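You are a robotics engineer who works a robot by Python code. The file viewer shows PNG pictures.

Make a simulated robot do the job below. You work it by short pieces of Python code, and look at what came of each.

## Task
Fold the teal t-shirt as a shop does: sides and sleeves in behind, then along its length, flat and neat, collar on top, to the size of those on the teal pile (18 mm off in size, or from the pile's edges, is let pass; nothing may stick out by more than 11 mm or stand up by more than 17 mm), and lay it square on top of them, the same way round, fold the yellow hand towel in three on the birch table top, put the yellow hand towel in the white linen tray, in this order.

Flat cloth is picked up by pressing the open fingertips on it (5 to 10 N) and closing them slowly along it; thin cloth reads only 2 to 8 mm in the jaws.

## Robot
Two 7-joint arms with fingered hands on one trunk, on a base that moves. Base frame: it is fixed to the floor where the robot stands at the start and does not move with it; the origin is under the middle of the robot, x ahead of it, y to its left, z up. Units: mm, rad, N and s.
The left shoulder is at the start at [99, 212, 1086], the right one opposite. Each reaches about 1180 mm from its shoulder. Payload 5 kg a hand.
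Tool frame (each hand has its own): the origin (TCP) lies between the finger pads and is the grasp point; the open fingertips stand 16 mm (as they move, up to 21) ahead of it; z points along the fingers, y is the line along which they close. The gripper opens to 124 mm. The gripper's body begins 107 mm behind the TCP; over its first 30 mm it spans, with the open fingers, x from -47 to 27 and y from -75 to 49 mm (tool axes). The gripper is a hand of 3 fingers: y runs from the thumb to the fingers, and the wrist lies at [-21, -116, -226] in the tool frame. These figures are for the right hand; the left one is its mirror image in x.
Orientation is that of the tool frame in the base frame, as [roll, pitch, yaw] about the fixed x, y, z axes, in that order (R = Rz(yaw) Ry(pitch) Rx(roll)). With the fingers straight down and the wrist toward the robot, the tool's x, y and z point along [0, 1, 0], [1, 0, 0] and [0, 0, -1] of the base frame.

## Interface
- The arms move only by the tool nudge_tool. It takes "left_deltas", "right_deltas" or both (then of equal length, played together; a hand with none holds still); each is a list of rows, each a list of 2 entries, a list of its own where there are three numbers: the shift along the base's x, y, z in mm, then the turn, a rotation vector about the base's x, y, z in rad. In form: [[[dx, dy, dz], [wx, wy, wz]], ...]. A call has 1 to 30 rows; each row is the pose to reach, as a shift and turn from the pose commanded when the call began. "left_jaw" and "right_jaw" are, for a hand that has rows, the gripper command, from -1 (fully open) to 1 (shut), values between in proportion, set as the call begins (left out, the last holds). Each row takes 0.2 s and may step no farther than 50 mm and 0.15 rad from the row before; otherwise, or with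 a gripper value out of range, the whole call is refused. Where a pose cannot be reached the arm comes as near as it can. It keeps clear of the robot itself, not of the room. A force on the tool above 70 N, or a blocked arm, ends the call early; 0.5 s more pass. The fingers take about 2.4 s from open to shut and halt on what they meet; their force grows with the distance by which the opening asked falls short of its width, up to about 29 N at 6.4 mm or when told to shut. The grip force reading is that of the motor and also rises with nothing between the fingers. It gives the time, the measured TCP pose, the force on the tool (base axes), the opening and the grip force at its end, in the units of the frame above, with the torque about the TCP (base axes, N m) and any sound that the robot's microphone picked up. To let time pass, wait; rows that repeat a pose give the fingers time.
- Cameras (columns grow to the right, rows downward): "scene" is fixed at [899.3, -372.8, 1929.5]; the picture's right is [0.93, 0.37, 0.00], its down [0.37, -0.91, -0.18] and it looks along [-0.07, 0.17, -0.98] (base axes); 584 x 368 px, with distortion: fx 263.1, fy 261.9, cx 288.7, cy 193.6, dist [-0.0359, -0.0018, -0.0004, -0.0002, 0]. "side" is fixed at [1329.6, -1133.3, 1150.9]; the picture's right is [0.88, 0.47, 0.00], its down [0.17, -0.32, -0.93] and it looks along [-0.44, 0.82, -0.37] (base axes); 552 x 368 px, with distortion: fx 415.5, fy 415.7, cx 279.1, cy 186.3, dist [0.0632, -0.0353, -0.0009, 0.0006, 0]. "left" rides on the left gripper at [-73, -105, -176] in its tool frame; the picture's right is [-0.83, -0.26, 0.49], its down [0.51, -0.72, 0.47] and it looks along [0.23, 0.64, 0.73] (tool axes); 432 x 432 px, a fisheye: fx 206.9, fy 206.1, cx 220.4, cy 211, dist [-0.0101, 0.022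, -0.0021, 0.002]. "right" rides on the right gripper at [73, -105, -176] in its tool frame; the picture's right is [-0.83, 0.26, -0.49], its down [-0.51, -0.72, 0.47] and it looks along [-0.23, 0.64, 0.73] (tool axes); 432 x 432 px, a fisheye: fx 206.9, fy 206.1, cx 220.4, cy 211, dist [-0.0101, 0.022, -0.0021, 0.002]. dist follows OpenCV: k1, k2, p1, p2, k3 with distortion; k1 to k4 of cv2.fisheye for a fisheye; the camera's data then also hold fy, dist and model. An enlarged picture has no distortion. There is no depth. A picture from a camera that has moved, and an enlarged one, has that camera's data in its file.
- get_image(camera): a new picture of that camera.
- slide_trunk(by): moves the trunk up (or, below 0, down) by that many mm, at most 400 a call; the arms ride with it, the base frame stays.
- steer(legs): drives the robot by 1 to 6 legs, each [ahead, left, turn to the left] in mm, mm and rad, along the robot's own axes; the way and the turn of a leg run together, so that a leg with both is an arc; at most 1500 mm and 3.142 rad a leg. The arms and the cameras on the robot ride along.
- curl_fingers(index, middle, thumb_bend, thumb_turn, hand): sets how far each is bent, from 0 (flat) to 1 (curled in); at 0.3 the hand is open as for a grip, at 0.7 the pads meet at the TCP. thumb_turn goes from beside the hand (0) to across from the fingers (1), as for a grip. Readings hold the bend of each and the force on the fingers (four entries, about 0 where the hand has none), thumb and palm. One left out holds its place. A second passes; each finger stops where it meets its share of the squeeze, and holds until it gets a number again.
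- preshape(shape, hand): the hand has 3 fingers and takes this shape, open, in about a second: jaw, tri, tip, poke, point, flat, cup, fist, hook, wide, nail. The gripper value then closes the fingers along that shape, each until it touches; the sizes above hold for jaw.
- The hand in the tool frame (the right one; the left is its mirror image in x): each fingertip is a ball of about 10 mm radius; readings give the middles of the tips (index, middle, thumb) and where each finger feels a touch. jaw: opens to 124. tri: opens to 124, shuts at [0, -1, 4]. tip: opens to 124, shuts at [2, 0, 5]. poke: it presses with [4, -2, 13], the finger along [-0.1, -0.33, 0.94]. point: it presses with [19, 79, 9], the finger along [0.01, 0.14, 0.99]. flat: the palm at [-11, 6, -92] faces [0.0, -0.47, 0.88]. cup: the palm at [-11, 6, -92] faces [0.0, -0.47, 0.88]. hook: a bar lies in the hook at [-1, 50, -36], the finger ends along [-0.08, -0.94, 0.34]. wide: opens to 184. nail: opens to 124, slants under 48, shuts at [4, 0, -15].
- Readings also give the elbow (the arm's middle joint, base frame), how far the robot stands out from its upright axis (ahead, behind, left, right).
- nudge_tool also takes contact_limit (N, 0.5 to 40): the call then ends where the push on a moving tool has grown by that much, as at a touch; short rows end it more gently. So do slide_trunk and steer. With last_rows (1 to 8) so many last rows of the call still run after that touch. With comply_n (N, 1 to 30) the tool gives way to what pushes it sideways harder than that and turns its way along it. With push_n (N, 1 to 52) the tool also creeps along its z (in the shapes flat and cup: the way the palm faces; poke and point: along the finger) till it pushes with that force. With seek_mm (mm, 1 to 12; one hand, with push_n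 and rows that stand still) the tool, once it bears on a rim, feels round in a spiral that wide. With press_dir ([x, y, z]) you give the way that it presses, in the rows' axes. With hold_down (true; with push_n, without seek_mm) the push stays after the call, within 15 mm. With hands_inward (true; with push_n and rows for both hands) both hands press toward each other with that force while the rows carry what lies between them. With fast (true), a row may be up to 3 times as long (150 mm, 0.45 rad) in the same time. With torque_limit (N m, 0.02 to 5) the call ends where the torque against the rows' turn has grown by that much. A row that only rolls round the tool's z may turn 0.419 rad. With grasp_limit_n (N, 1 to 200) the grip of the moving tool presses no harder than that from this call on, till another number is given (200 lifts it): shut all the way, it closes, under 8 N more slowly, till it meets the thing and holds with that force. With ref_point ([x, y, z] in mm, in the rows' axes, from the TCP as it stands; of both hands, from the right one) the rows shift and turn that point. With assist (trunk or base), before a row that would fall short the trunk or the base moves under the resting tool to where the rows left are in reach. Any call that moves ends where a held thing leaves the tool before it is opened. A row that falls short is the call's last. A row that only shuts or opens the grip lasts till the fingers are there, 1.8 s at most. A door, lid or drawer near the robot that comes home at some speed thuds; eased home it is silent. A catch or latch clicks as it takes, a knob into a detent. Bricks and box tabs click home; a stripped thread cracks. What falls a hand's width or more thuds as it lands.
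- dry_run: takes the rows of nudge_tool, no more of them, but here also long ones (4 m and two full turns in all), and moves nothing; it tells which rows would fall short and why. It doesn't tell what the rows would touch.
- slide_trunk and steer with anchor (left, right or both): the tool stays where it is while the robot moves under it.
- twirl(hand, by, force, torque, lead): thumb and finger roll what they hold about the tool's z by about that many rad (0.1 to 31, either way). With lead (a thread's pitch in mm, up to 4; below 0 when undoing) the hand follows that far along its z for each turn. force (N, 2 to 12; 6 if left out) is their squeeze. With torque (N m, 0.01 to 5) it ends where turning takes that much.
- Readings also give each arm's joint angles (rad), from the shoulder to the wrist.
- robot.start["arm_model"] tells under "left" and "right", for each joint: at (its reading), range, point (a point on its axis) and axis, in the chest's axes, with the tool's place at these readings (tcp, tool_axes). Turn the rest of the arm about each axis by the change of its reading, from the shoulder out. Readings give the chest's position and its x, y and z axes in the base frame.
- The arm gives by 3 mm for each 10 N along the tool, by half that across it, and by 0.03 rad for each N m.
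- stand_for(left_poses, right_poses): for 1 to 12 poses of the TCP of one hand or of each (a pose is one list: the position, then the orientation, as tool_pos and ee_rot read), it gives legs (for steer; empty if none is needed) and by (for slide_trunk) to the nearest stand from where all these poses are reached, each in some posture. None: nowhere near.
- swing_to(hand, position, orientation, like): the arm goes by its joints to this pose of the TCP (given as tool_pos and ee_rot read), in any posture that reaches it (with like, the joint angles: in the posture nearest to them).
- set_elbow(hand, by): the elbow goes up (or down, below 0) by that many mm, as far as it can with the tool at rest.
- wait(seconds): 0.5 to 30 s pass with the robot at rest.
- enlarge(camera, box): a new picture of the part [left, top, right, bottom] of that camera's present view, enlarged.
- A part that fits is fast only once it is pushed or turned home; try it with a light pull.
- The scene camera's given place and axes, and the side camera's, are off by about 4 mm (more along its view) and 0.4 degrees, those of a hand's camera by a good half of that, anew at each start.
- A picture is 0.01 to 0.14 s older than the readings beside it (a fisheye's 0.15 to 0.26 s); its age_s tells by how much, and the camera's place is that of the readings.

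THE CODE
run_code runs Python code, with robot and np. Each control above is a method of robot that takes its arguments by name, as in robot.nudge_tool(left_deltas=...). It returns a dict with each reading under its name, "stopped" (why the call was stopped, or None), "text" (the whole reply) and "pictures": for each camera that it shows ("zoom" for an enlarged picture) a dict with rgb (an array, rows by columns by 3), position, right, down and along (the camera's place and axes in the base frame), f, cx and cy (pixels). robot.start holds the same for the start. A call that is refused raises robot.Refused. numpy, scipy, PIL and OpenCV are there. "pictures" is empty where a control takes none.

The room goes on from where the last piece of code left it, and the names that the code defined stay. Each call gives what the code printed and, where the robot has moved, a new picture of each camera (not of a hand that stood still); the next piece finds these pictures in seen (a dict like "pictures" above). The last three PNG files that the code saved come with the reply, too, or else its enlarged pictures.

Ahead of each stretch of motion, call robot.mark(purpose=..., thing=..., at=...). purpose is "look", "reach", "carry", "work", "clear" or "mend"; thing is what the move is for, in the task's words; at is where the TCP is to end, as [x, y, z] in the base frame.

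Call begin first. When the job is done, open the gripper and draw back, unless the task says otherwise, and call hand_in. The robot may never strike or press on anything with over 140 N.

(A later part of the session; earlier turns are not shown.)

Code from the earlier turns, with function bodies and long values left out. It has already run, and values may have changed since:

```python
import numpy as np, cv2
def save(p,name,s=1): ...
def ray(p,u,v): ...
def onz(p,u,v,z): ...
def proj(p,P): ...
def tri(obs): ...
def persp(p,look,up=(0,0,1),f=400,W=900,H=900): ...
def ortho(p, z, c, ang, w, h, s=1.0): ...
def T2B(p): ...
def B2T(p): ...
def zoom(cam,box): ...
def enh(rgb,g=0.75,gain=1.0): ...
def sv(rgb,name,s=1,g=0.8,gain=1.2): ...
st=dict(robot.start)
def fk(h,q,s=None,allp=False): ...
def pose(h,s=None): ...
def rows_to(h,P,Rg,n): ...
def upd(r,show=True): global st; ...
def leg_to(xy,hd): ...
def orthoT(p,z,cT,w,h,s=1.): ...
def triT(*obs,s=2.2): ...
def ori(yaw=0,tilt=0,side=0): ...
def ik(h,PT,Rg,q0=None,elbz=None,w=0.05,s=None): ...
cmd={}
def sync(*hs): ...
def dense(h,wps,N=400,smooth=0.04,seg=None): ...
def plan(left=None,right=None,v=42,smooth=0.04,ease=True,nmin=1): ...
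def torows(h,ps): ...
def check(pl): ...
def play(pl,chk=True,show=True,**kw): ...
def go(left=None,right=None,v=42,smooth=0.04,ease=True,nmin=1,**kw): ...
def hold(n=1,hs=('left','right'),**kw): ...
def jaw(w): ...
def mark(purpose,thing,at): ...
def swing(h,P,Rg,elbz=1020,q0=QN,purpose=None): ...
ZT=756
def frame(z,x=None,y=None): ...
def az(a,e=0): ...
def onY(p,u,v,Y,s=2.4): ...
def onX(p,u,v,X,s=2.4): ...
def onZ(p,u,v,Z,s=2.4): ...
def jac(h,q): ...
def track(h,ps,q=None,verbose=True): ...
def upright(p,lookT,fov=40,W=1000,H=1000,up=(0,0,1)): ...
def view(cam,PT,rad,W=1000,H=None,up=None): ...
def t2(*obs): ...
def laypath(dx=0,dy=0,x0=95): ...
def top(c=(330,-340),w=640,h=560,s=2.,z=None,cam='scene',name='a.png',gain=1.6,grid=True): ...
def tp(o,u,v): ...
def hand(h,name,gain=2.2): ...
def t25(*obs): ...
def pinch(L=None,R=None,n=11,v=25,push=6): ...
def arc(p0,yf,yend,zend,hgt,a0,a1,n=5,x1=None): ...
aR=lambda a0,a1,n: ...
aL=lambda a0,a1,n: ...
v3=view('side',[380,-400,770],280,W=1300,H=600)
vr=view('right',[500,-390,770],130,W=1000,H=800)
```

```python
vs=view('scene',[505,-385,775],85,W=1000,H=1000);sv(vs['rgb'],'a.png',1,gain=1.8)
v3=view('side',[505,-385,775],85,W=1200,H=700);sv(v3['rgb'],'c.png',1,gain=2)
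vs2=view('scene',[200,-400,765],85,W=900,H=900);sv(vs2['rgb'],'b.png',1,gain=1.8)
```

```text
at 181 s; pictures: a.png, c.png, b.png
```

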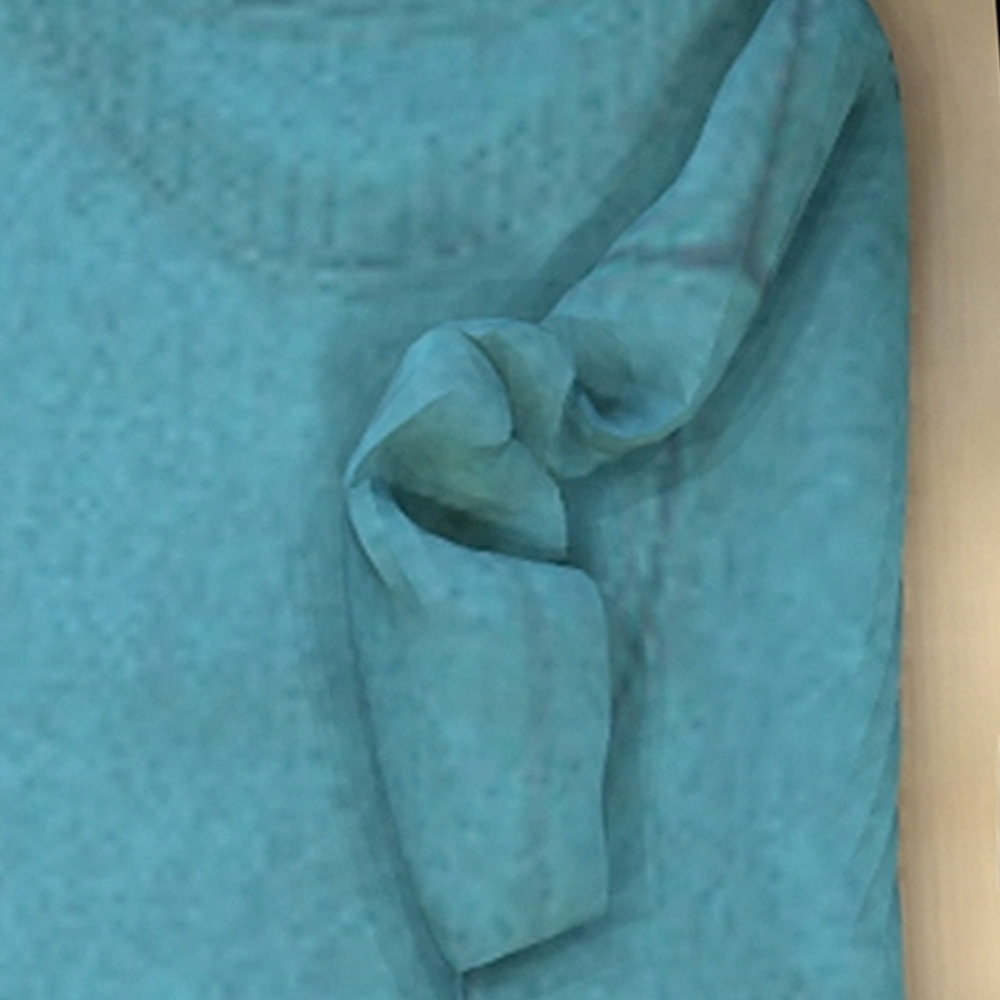

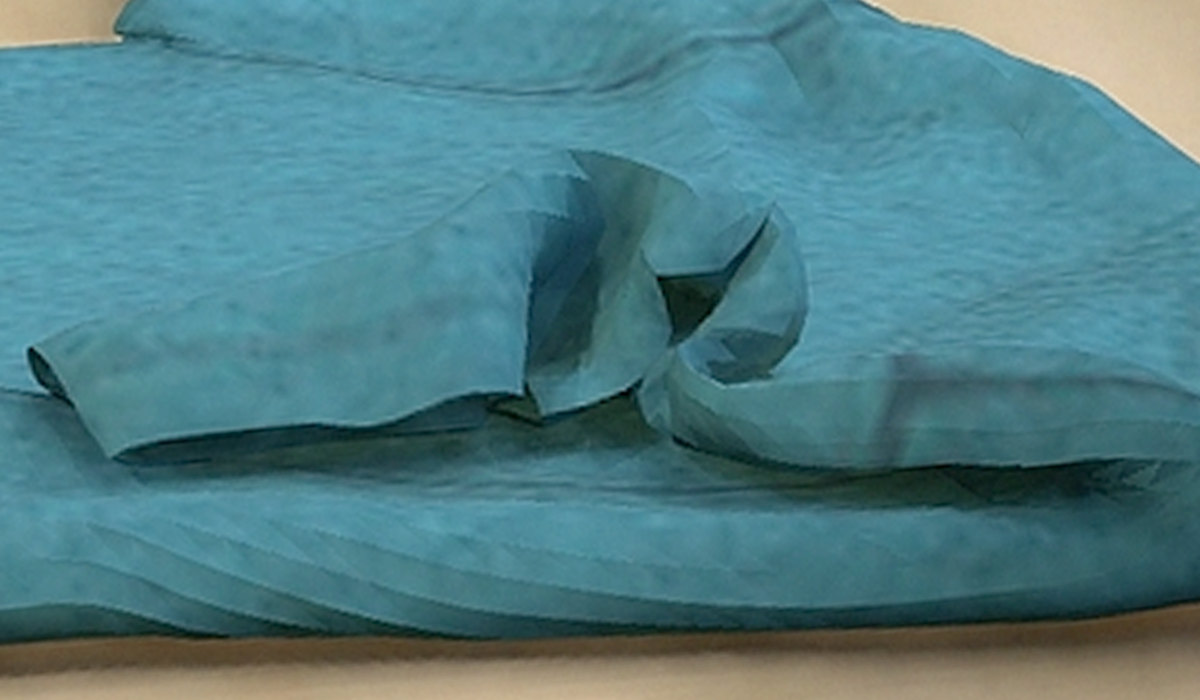

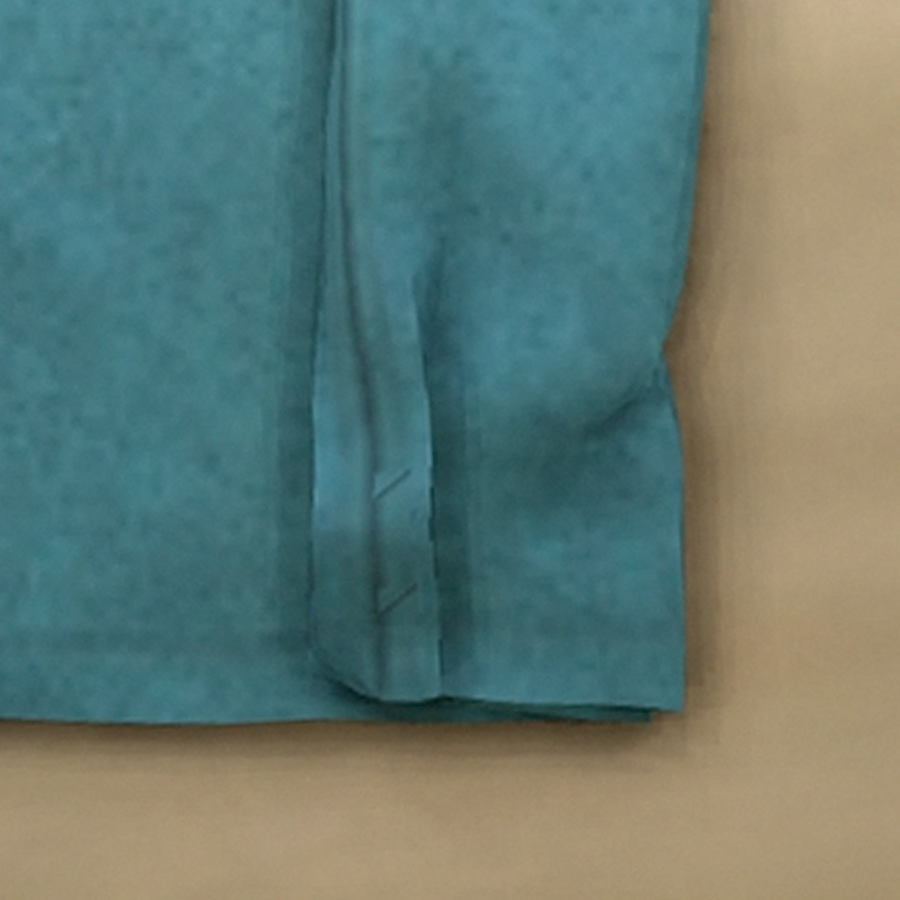

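```python
print('low corner',t2((vs,607,915),(v3,115,460)))
print('step',t2((vs,598,582),(v3,523,392)))
print('after step',t2((vs,567,560),(v3,540,418)))
print('corner?',t2((vs,513,440),(v3,643,250)),t2((vs,556,478),(v3,670,345)))
print('peak',t2((vs,347,480),(v3,570,150)))
print('armpit',t2((vs,460,972),(v3,27,350)))
print('seam on flap',t2((vs,668,520),(v3,600,497)))
print('seam top',t2((vs,757,282),(v3,890,440)))
print('roll',t2((vs,600,450),(v3,680,370)), 'top roll',t2((vs,462,330),(v3,773,205)))
```

```text
low corner (array([ 434.8, -401.7,  767. ]), [0.5, 0.5])
step (array([ 491.2, -401.8,  774.7]), [1.2, 1.2])
after step (array([ 495.4, -395.4,  768.8]), [0.0, 0.0])
corner? (array([ 510.8, -390.6,  791.6]), [0.4, 0.4]) (array([ 510.8, -395.3,  778.2]), [3.1, 3.1])
peak (array([ 503.5, -363.5,  798.2]), [0.5, 0.5])
armpit (array([ 424.1, -378.3,  775.6]), [0.2, 0.2])
seam on flap (array([ 502.6, -411.8,  762.8]), [0.5, 0.5])
seam top (array([ 540.4, -429.7,  776. ]), [0.3, 0.3])
roll (array([ 513.3, -402.8,  777.5]), [1.0, 1.0]) top roll (array([ 529.9, -382.5,  794.9]), [0.0, 0.0])
at 181 s; pictures: none, as the robot has not moved
```

```python
G=np.array([473,-396,784.])
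mark('mend','teal t-shirt',G)
go(left=[(G+[0,10,55],ori(-90)),(G,ori(-90))],right=[([215,-545,880],ori(90)),([205,-540,880],ori(90))],v=40,smooth=0.05,left_jaw=jaw(30))
print(st['left_fingertips'])
vl=view('left',[475,-392,775],70,W=1000,H=800);sv(vl['rgb'],'b.png',1,gain=2.2)
v3=view('side',[480,-400,780],85,W=1200,H=700);sv(v3['rgb'],'c.png',1,gain=2)
```

```text
t 183.6 stopped: None
  left T [ 473.8 -397.1  780.4] F [ 0.7 -0.2  2.4] w 28.2 gf 0.0 ff [0.0, 0.1, 0.1, 0.1, 0.0, 0.0] elb [ 145.  -13. 1064.] q [1.23, 0.32, -1.14, 1.14, 1.48, -1.09, -1.0]
  right T [ 203.8 -541.3  876.8] F [-0.1 -0.6  0.3] w 35.5 gf 0.0 ff [0.1, 0.0, 0.0, 0.1, 0.0, 0.1] elb [ -38. -982. 1246.] q [1.48, 1.18, -1.65, 2.09, 1.71, -0.78, -0.87]
  | left joints allow a turn about the tool's z of: [1.222, -3.491] | right joints allow a turn about the tool's z of: [2.967, -2.967]
[[-9.0, 23.7, 5.2], [14.9, 24.9, 4.6], [0.5, -24.9, 4.2]]
at 184 s; pictures: scene, right, left, side, b.png, c.png
```

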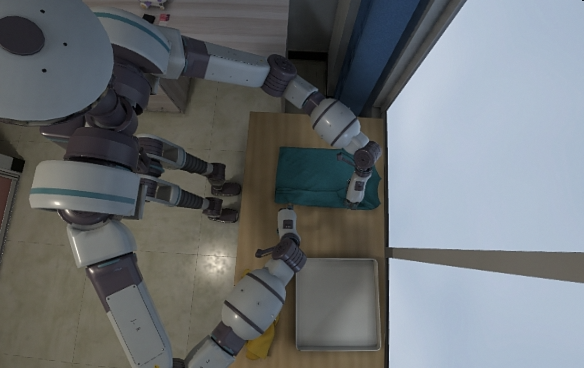

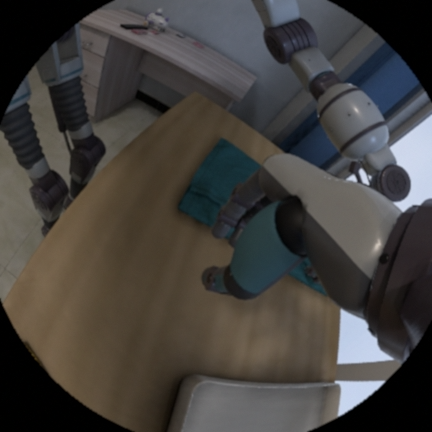

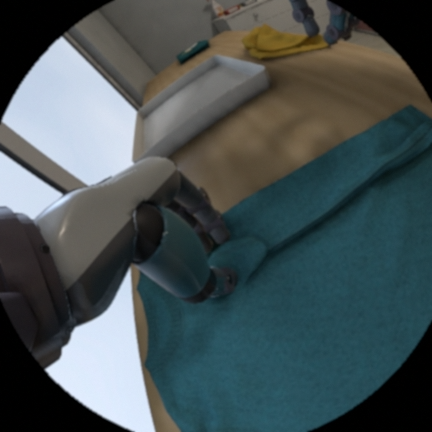

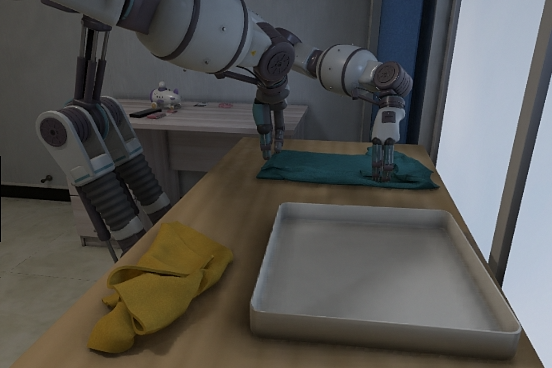

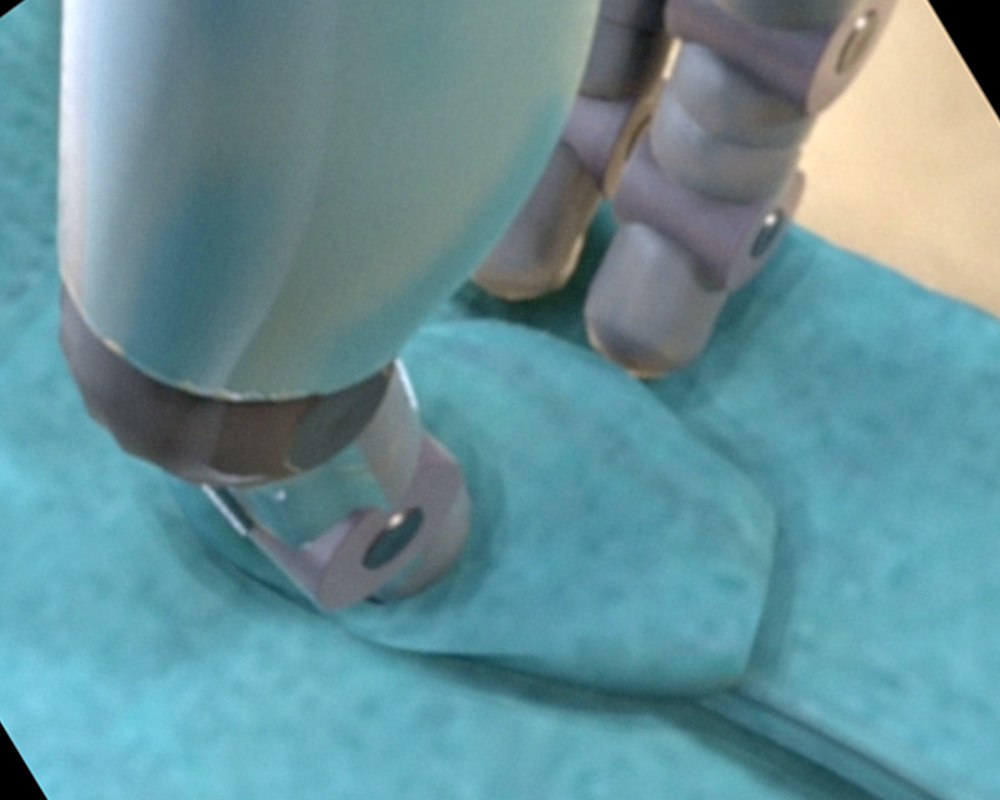

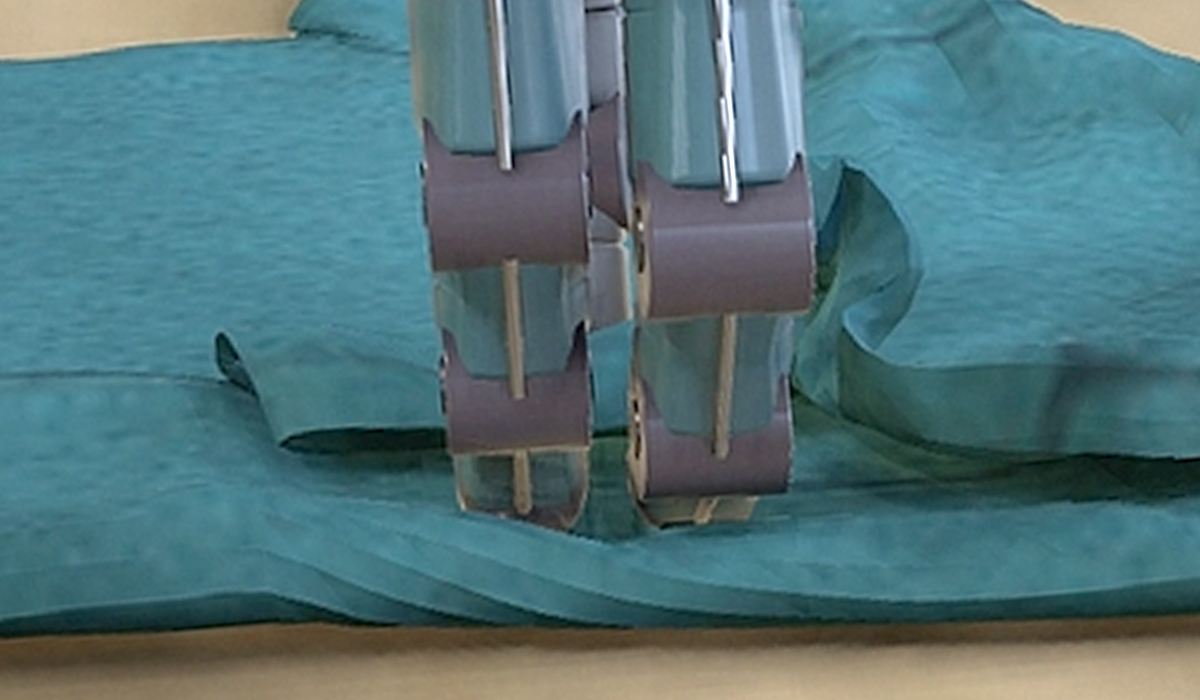

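```python
_play=play
def play(pl,chk=True,show=True,**kw):
    r=_play(pl,chk=chk,show=show,**kw)
    for h in pl:
        if np.linalg.norm(st[h+'_force'])<2.2 and 'push_n' not in kw: cmd[h]=(B2T(pose(h)[0]),cmd[h][1] if (pose(h)[1]*cmd[h][1].inv()).magnitude()<0.02 else pose(h)[1])
    return r
sync();p,r_=cmd['left'];r_=cmd['left'][1]
ps=[(p+[0,2*k,2.2],r_) for k in range(1,7)];ps+=[ps[-1]]*3
play({'left':ps},chk=False,left_jaw=1);print(st['left_fingertips'])
vl=view('left',[475,-385,780],70,W=1000,H=800);sv(vl['rgb'],'a.png',1,gain=2.2)
go(left=[([474,-372,815],ori(-90,5))],v=15)
vl=view('left',[475,-372,795],80,W=1000,H=800);sv(vl['rgb'],'b.png',1,gain=2.2)
v3=view('side',[480,-380,790],100,W=1200,H=700);sv(v3['rgb'],'c.png',1,gain=2)
```

```text
t 185.7 stopped: None
  left T [ 474.7 -385.4  784.3] F [ 0.4 -0.9  0.2] w 0.0 gf 28.7 ff [0.1, 0.0, 0.1, 0.0, 0.0, 0.0] elb [ 148.   -5. 1067.] q [1.23, 0.34, -1.13, 1.15, 1.48, -1.1, -1.01]
  right T [ 204.  -541.3  876.9] F [ 0.4 -0.6  0.2] w 35.5 gf 0.1 ff [0.0, 0.0, 0.1, 0.1, 0.0, 0.0] elb [ -38. -982. 1246.] q [1.48, 1.18, -1.65, 2.09, 1.71, -0.78, -0.87]
  | left joints allow a turn about the tool's z of: [1.396, -2.967]
[[-8.6, 3.4, 4.9], [14.3, 3.1, 4.1], [-0.3, -12.2, 5.2]]
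t 187.3 stopped: None
  left T [ 473.5 -370.4  813.6] F [ 0.9 -0.1  0.1] w 0.0 gf 28.5 ff [0.1, 0.0, 0.0, 0.1, 0.0, 0.1] elb [ 136.   17. 1064.] q [1.2, 0.39, -1.06, 1.21, 1.55, -1.11, -1.05]
  right T [ 204.  -541.4  876.8] F [-0.1  0.3  0.4] w 35.5 gf 0.0 ff [0.0, 0.1, 0.1, 0.0, 0.0, 0.1] elb [ -38. -982. 1246.] q [1.48, 1.18, -1.65, 2.09, 1.71, -0.78, -0.87]
  | left joints allow a turn about the tool's z of: [2.094, -3.316]
at 188 s; pictures: scene, left, side, a.png, b.png, c.png
```

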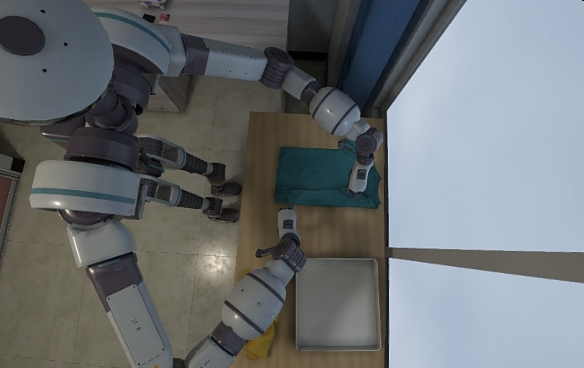

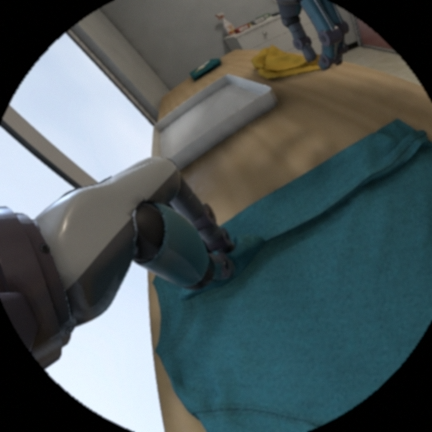

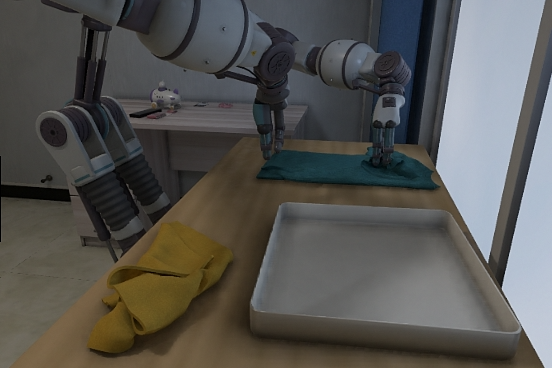

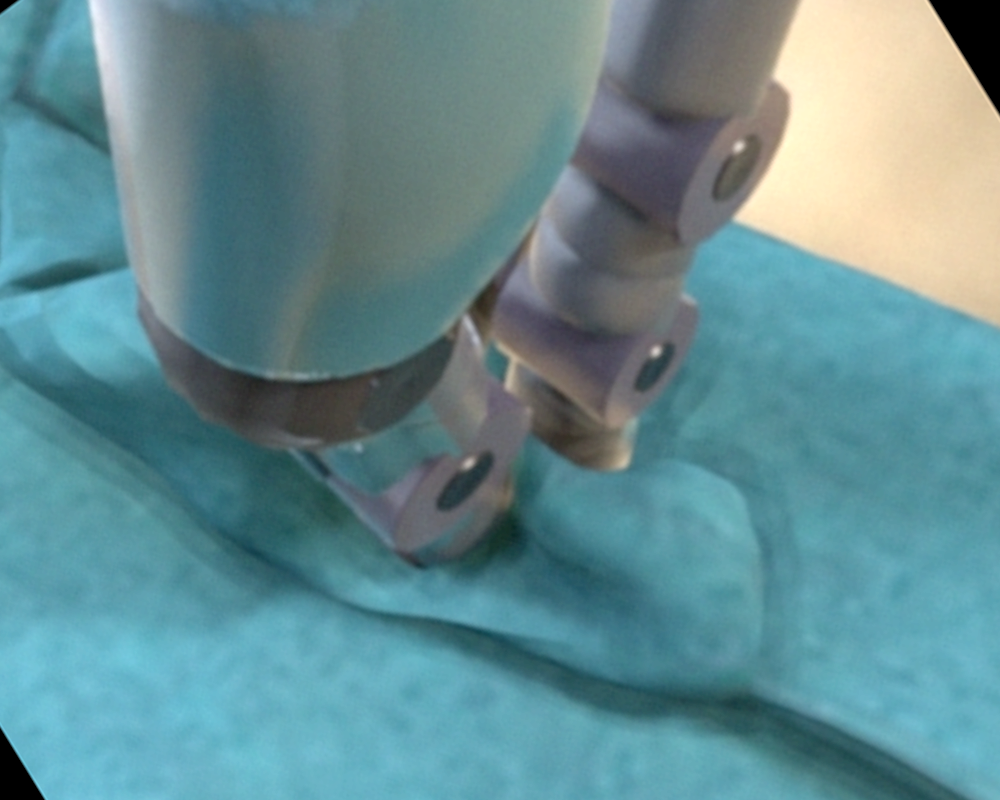

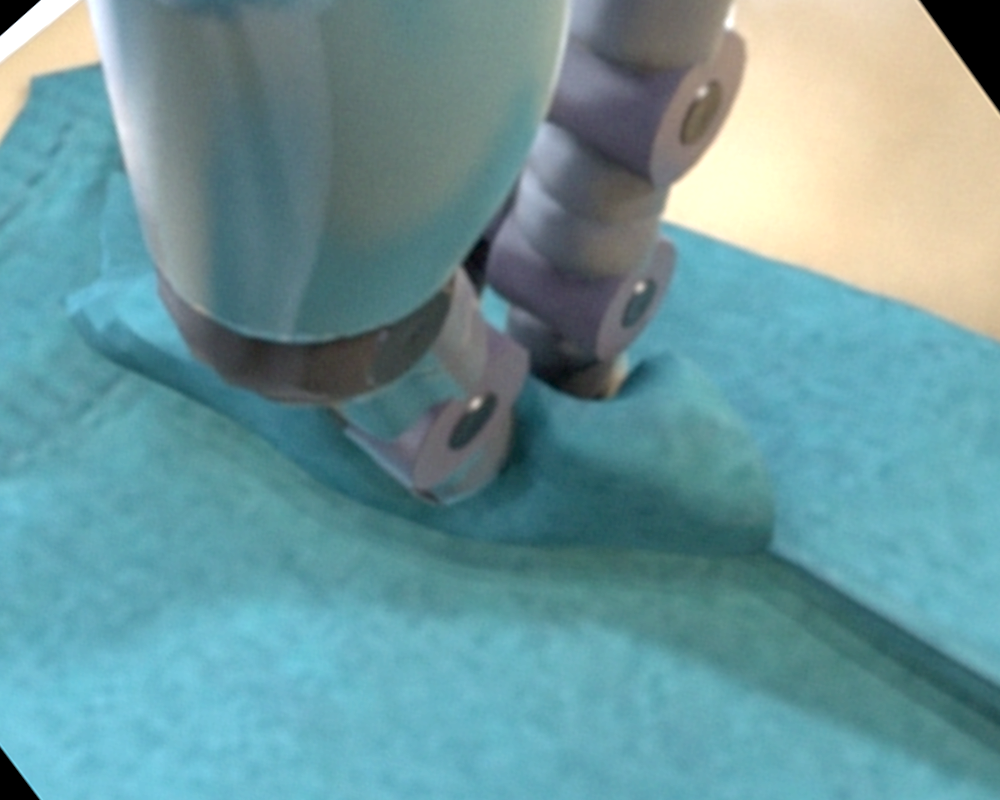

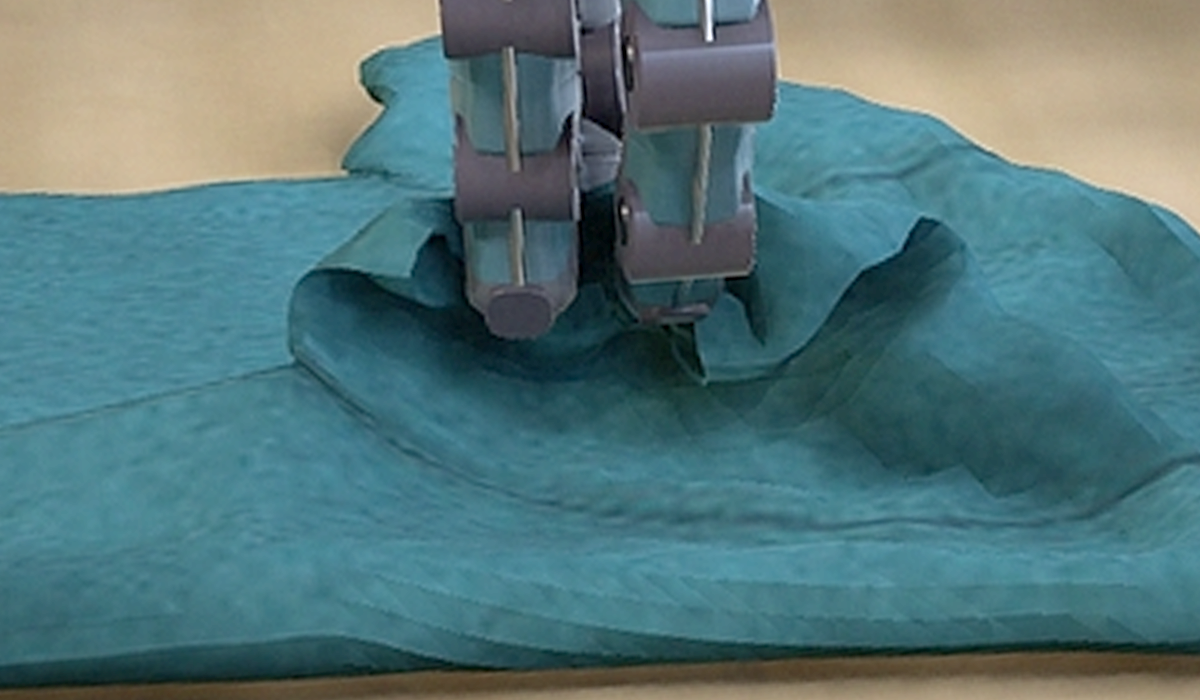

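```python
mark('work','teal t-shirt',[474,-332,792])
go(left=[([474,-350,812],ori(-90,15)),([475,-333,793],ori(-90,25))],v=14,smooth=0.1)
o=top(c=(420,-340),w=500,h=480,s=2.2)
v3=view('side',[480,-360,780],120,W=1200,H=700);sv(v3['rgb'],'c.png',1,gain=2)
```

```text
t 190.8 stopped: None
  left T [ 473.2 -335.   794.7] F [-0.3  0.6 -0.6] w 0.0 gf 29.0 ff [0.0, 0.0, 0.1, 0.0, 0.0, 0.0] elb [  90.   34. 1020.] q [1.06, 0.41, -0.86, 1.09, 1.87, -1.13, -1.44]
  right T [ 204.  -541.3  877. ] F [ 0.3 -1.  -0.2] w 35.5 gf 0.0 ff [0.0, 0.1, 0.1, 0.1, 0.0, 0.1] elb [ -38. -982. 1246.] q [1.48, 1.18, -1.65, 2.09, 1.71, -0.78, -0.87]
  | left joints allow a turn about the tool's z of: [1.745, -4.014]
at 192 s; pictures: scene, left, side, a.png, c.png
```

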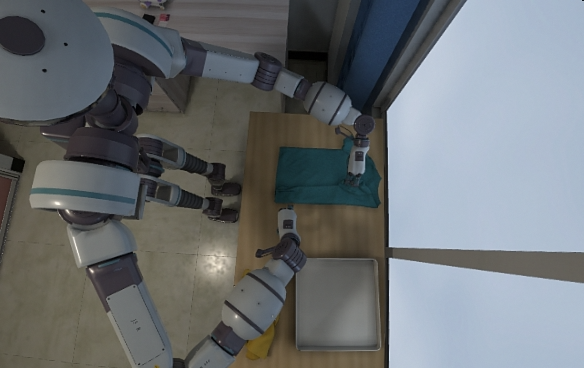

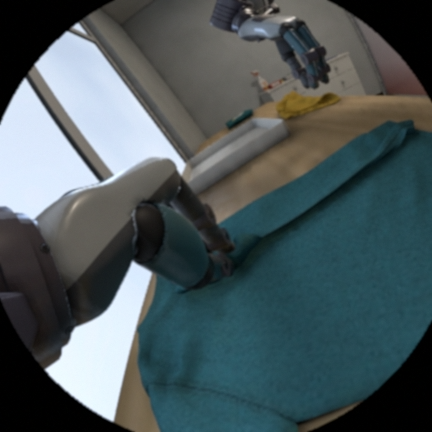

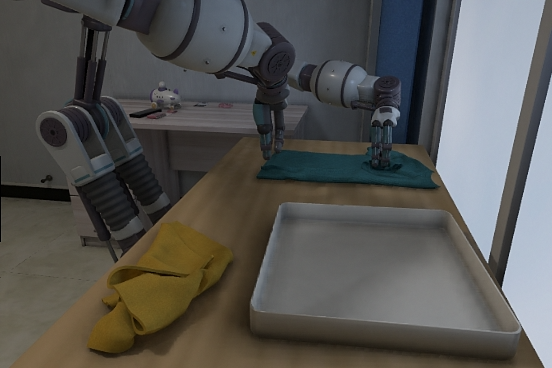

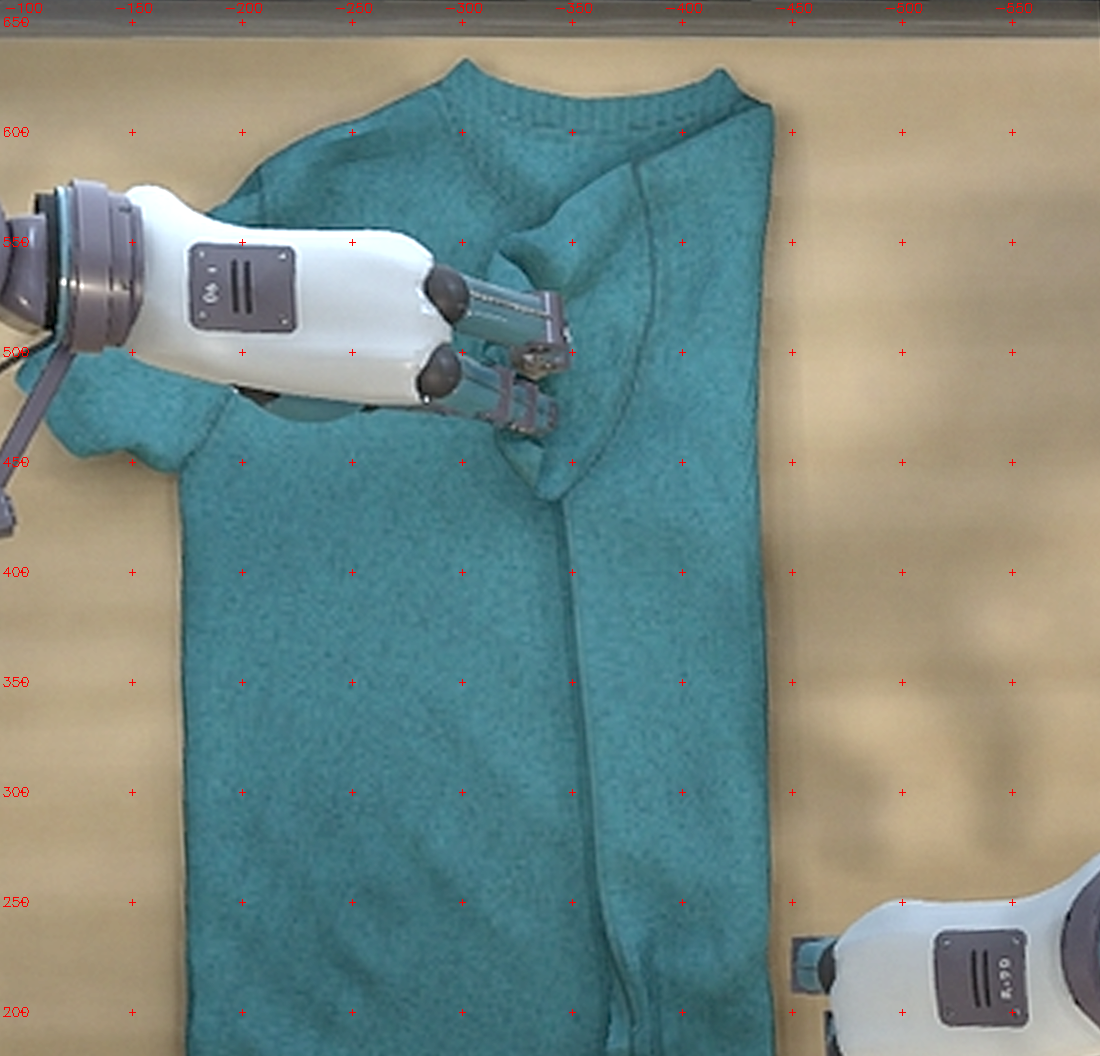

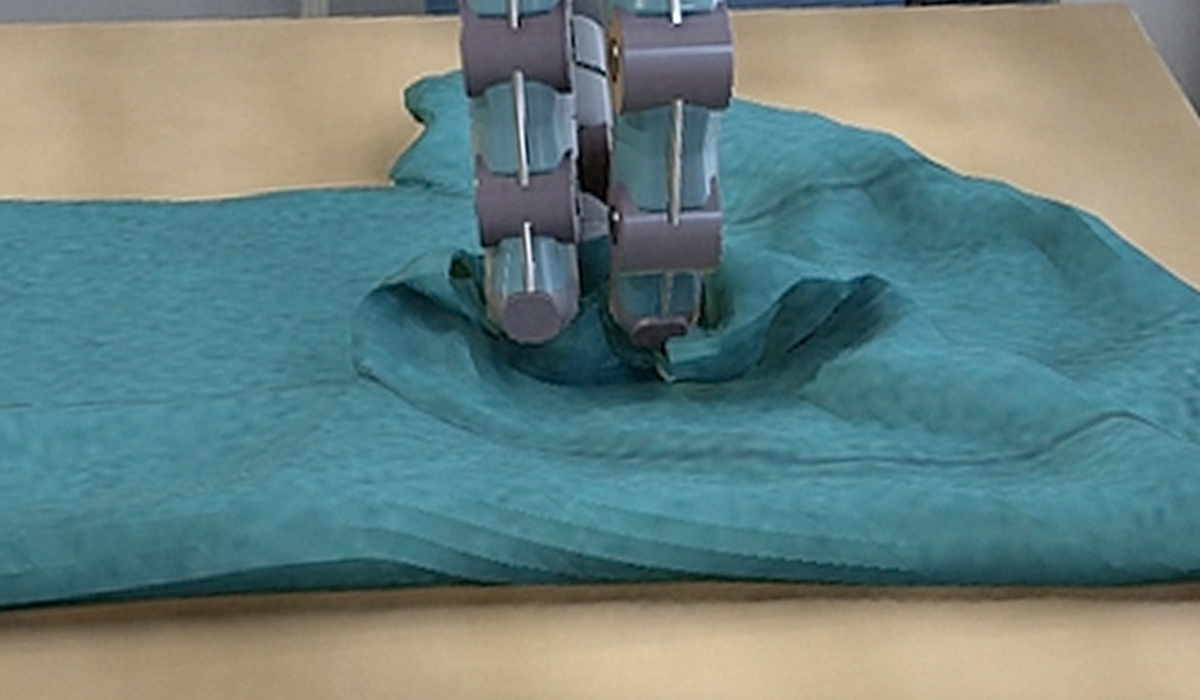

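```python
mark('mend','teal t-shirt',[472,-368,795])
go(left=[([473,-360,828],ori(-90,20)),([471,-425,843],ori(-90,15)),([471,-418,822],ori(-90,20)),([471,-369,797],ori(-90,28))],v=20,smooth=0.05)
o=top(c=(400,-340),w=500,h=520,s=2.2)
v3=view('side',[480,-380,780],120,W=1200,H=700);sv(v3['rgb'],'c.png',1,gain=2)
```

```text
t 194.9 stopped: None
  left T [ 473.3 -368.7  795.8] F [0.6 0.1 0.7] w 0.0 gf 28.0 ff [0.0, 0.1, 0.0, 0.0, 0.0, 0.1] elb [  92.   13. 1011.] q [1.04, 0.36, -0.84, 1.07, 1.89, -1.11, -1.46]
  right T [ 204.1 -541.4  877. ] F [-0.7 -0.2 -0.2] w 35.5 gf 0.1 ff [0.0, 0.0, 0.1, 0.1, 0.0, 0.1] elb [ -38. -982. 1246.] q [1.48, 1.18, -1.65, 2.09, 1.71, -0.78, -0.87]
  | left joints allow a turn about the tool's z of: [1.745, -0.873]
at 197 s; pictures: scene, left, side, a.png, c.png
```

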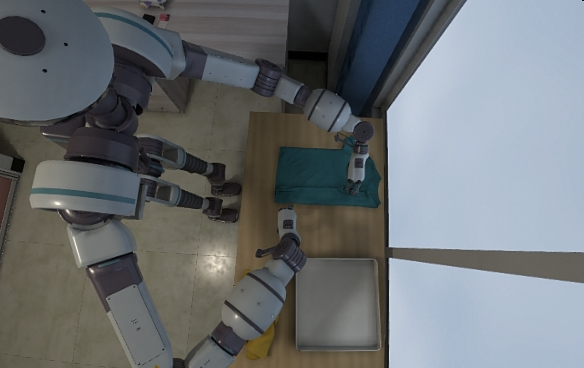

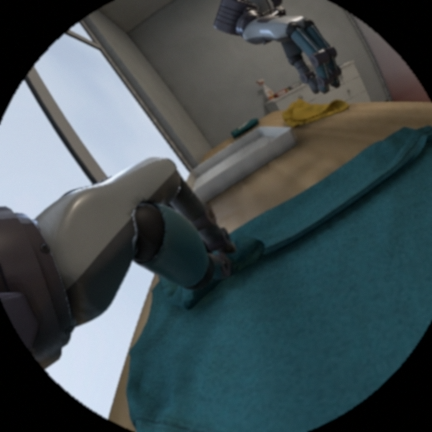

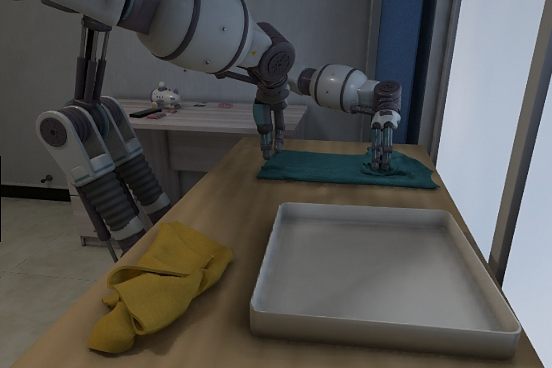

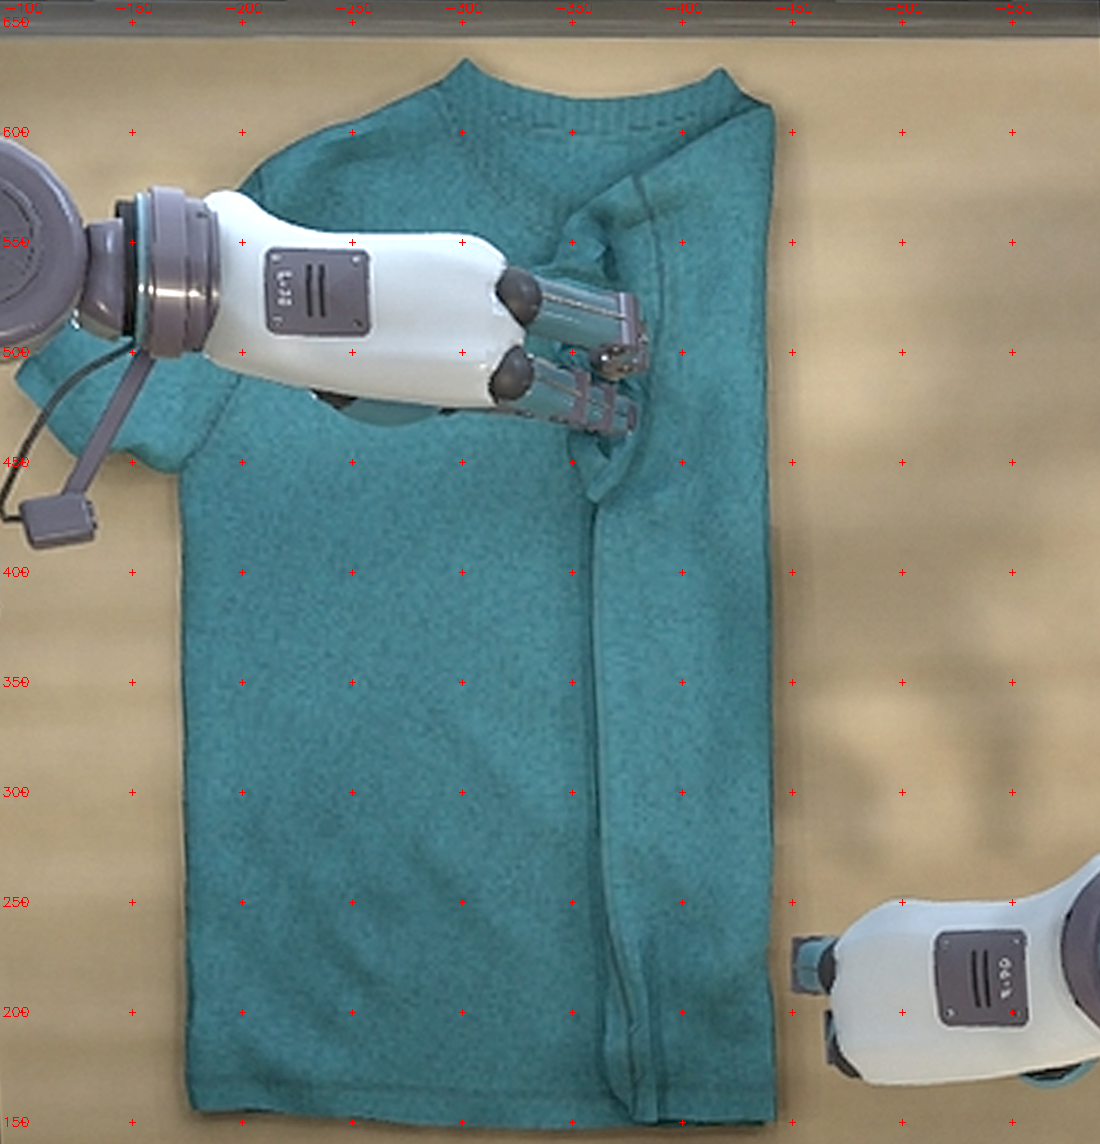

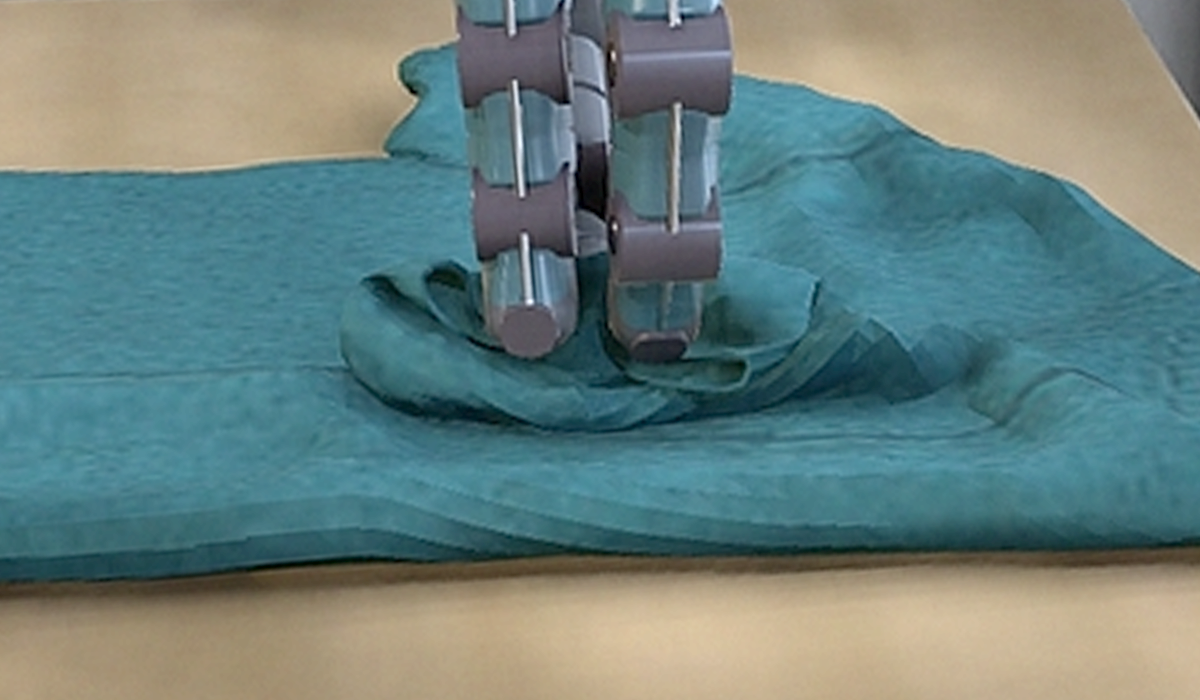

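```python
mark('work','teal t-shirt',[473,-345,800])
go(left=[([474,-345,799],ori(-90,22))],v=10,show=False)
mark('clear','teal t-shirt',[474,-347,815])
hold(4,hs=['left'],left_jaw=jaw(34),show=False)
go(left=[([474,-347,818],ori(-90,5))],v=14)
vl=view('left',[485,-335,772],85,W=1000,H=800);sv(vl['rgb'],'b.png',1,gain=2.2)
o=top(c=(480,-340),w=360,h=330,s=3)
v3=view('side',[490,-350,775],110,W=1200,H=700);sv(v3['rgb'],'c.png',1,gain=2)
```

```text
t 202.1 stopped: None
  left T [ 473.5 -345.9  818.5] F [-0.7  0.1  0.8] w 35.2 gf 0.1 ff [0.0, 0.0, 0.0, 0.0, 0.0, 0.0] elb [ 129.   37. 1069.] q [1.2, 0.43, -1.06, 1.23, 1.58, -1.12, -1.07]
  right T [ 204.  -541.2  876.8] F [-0.4  0.1 -0.3] w 35.5 gf 0.0 ff [0.1, 0.1, 0.0, 0.1, 0.0, 0.0] elb [ -38. -982. 1246.] q [1.48, 1.18, -1.65, 2.09, 1.71, -0.78, -0.87]
  | left joints allow a turn about the tool's z of: [2.094, -3.316]
at 202 s; pictures: scene, left, side, b.png, a.png, c.png
```

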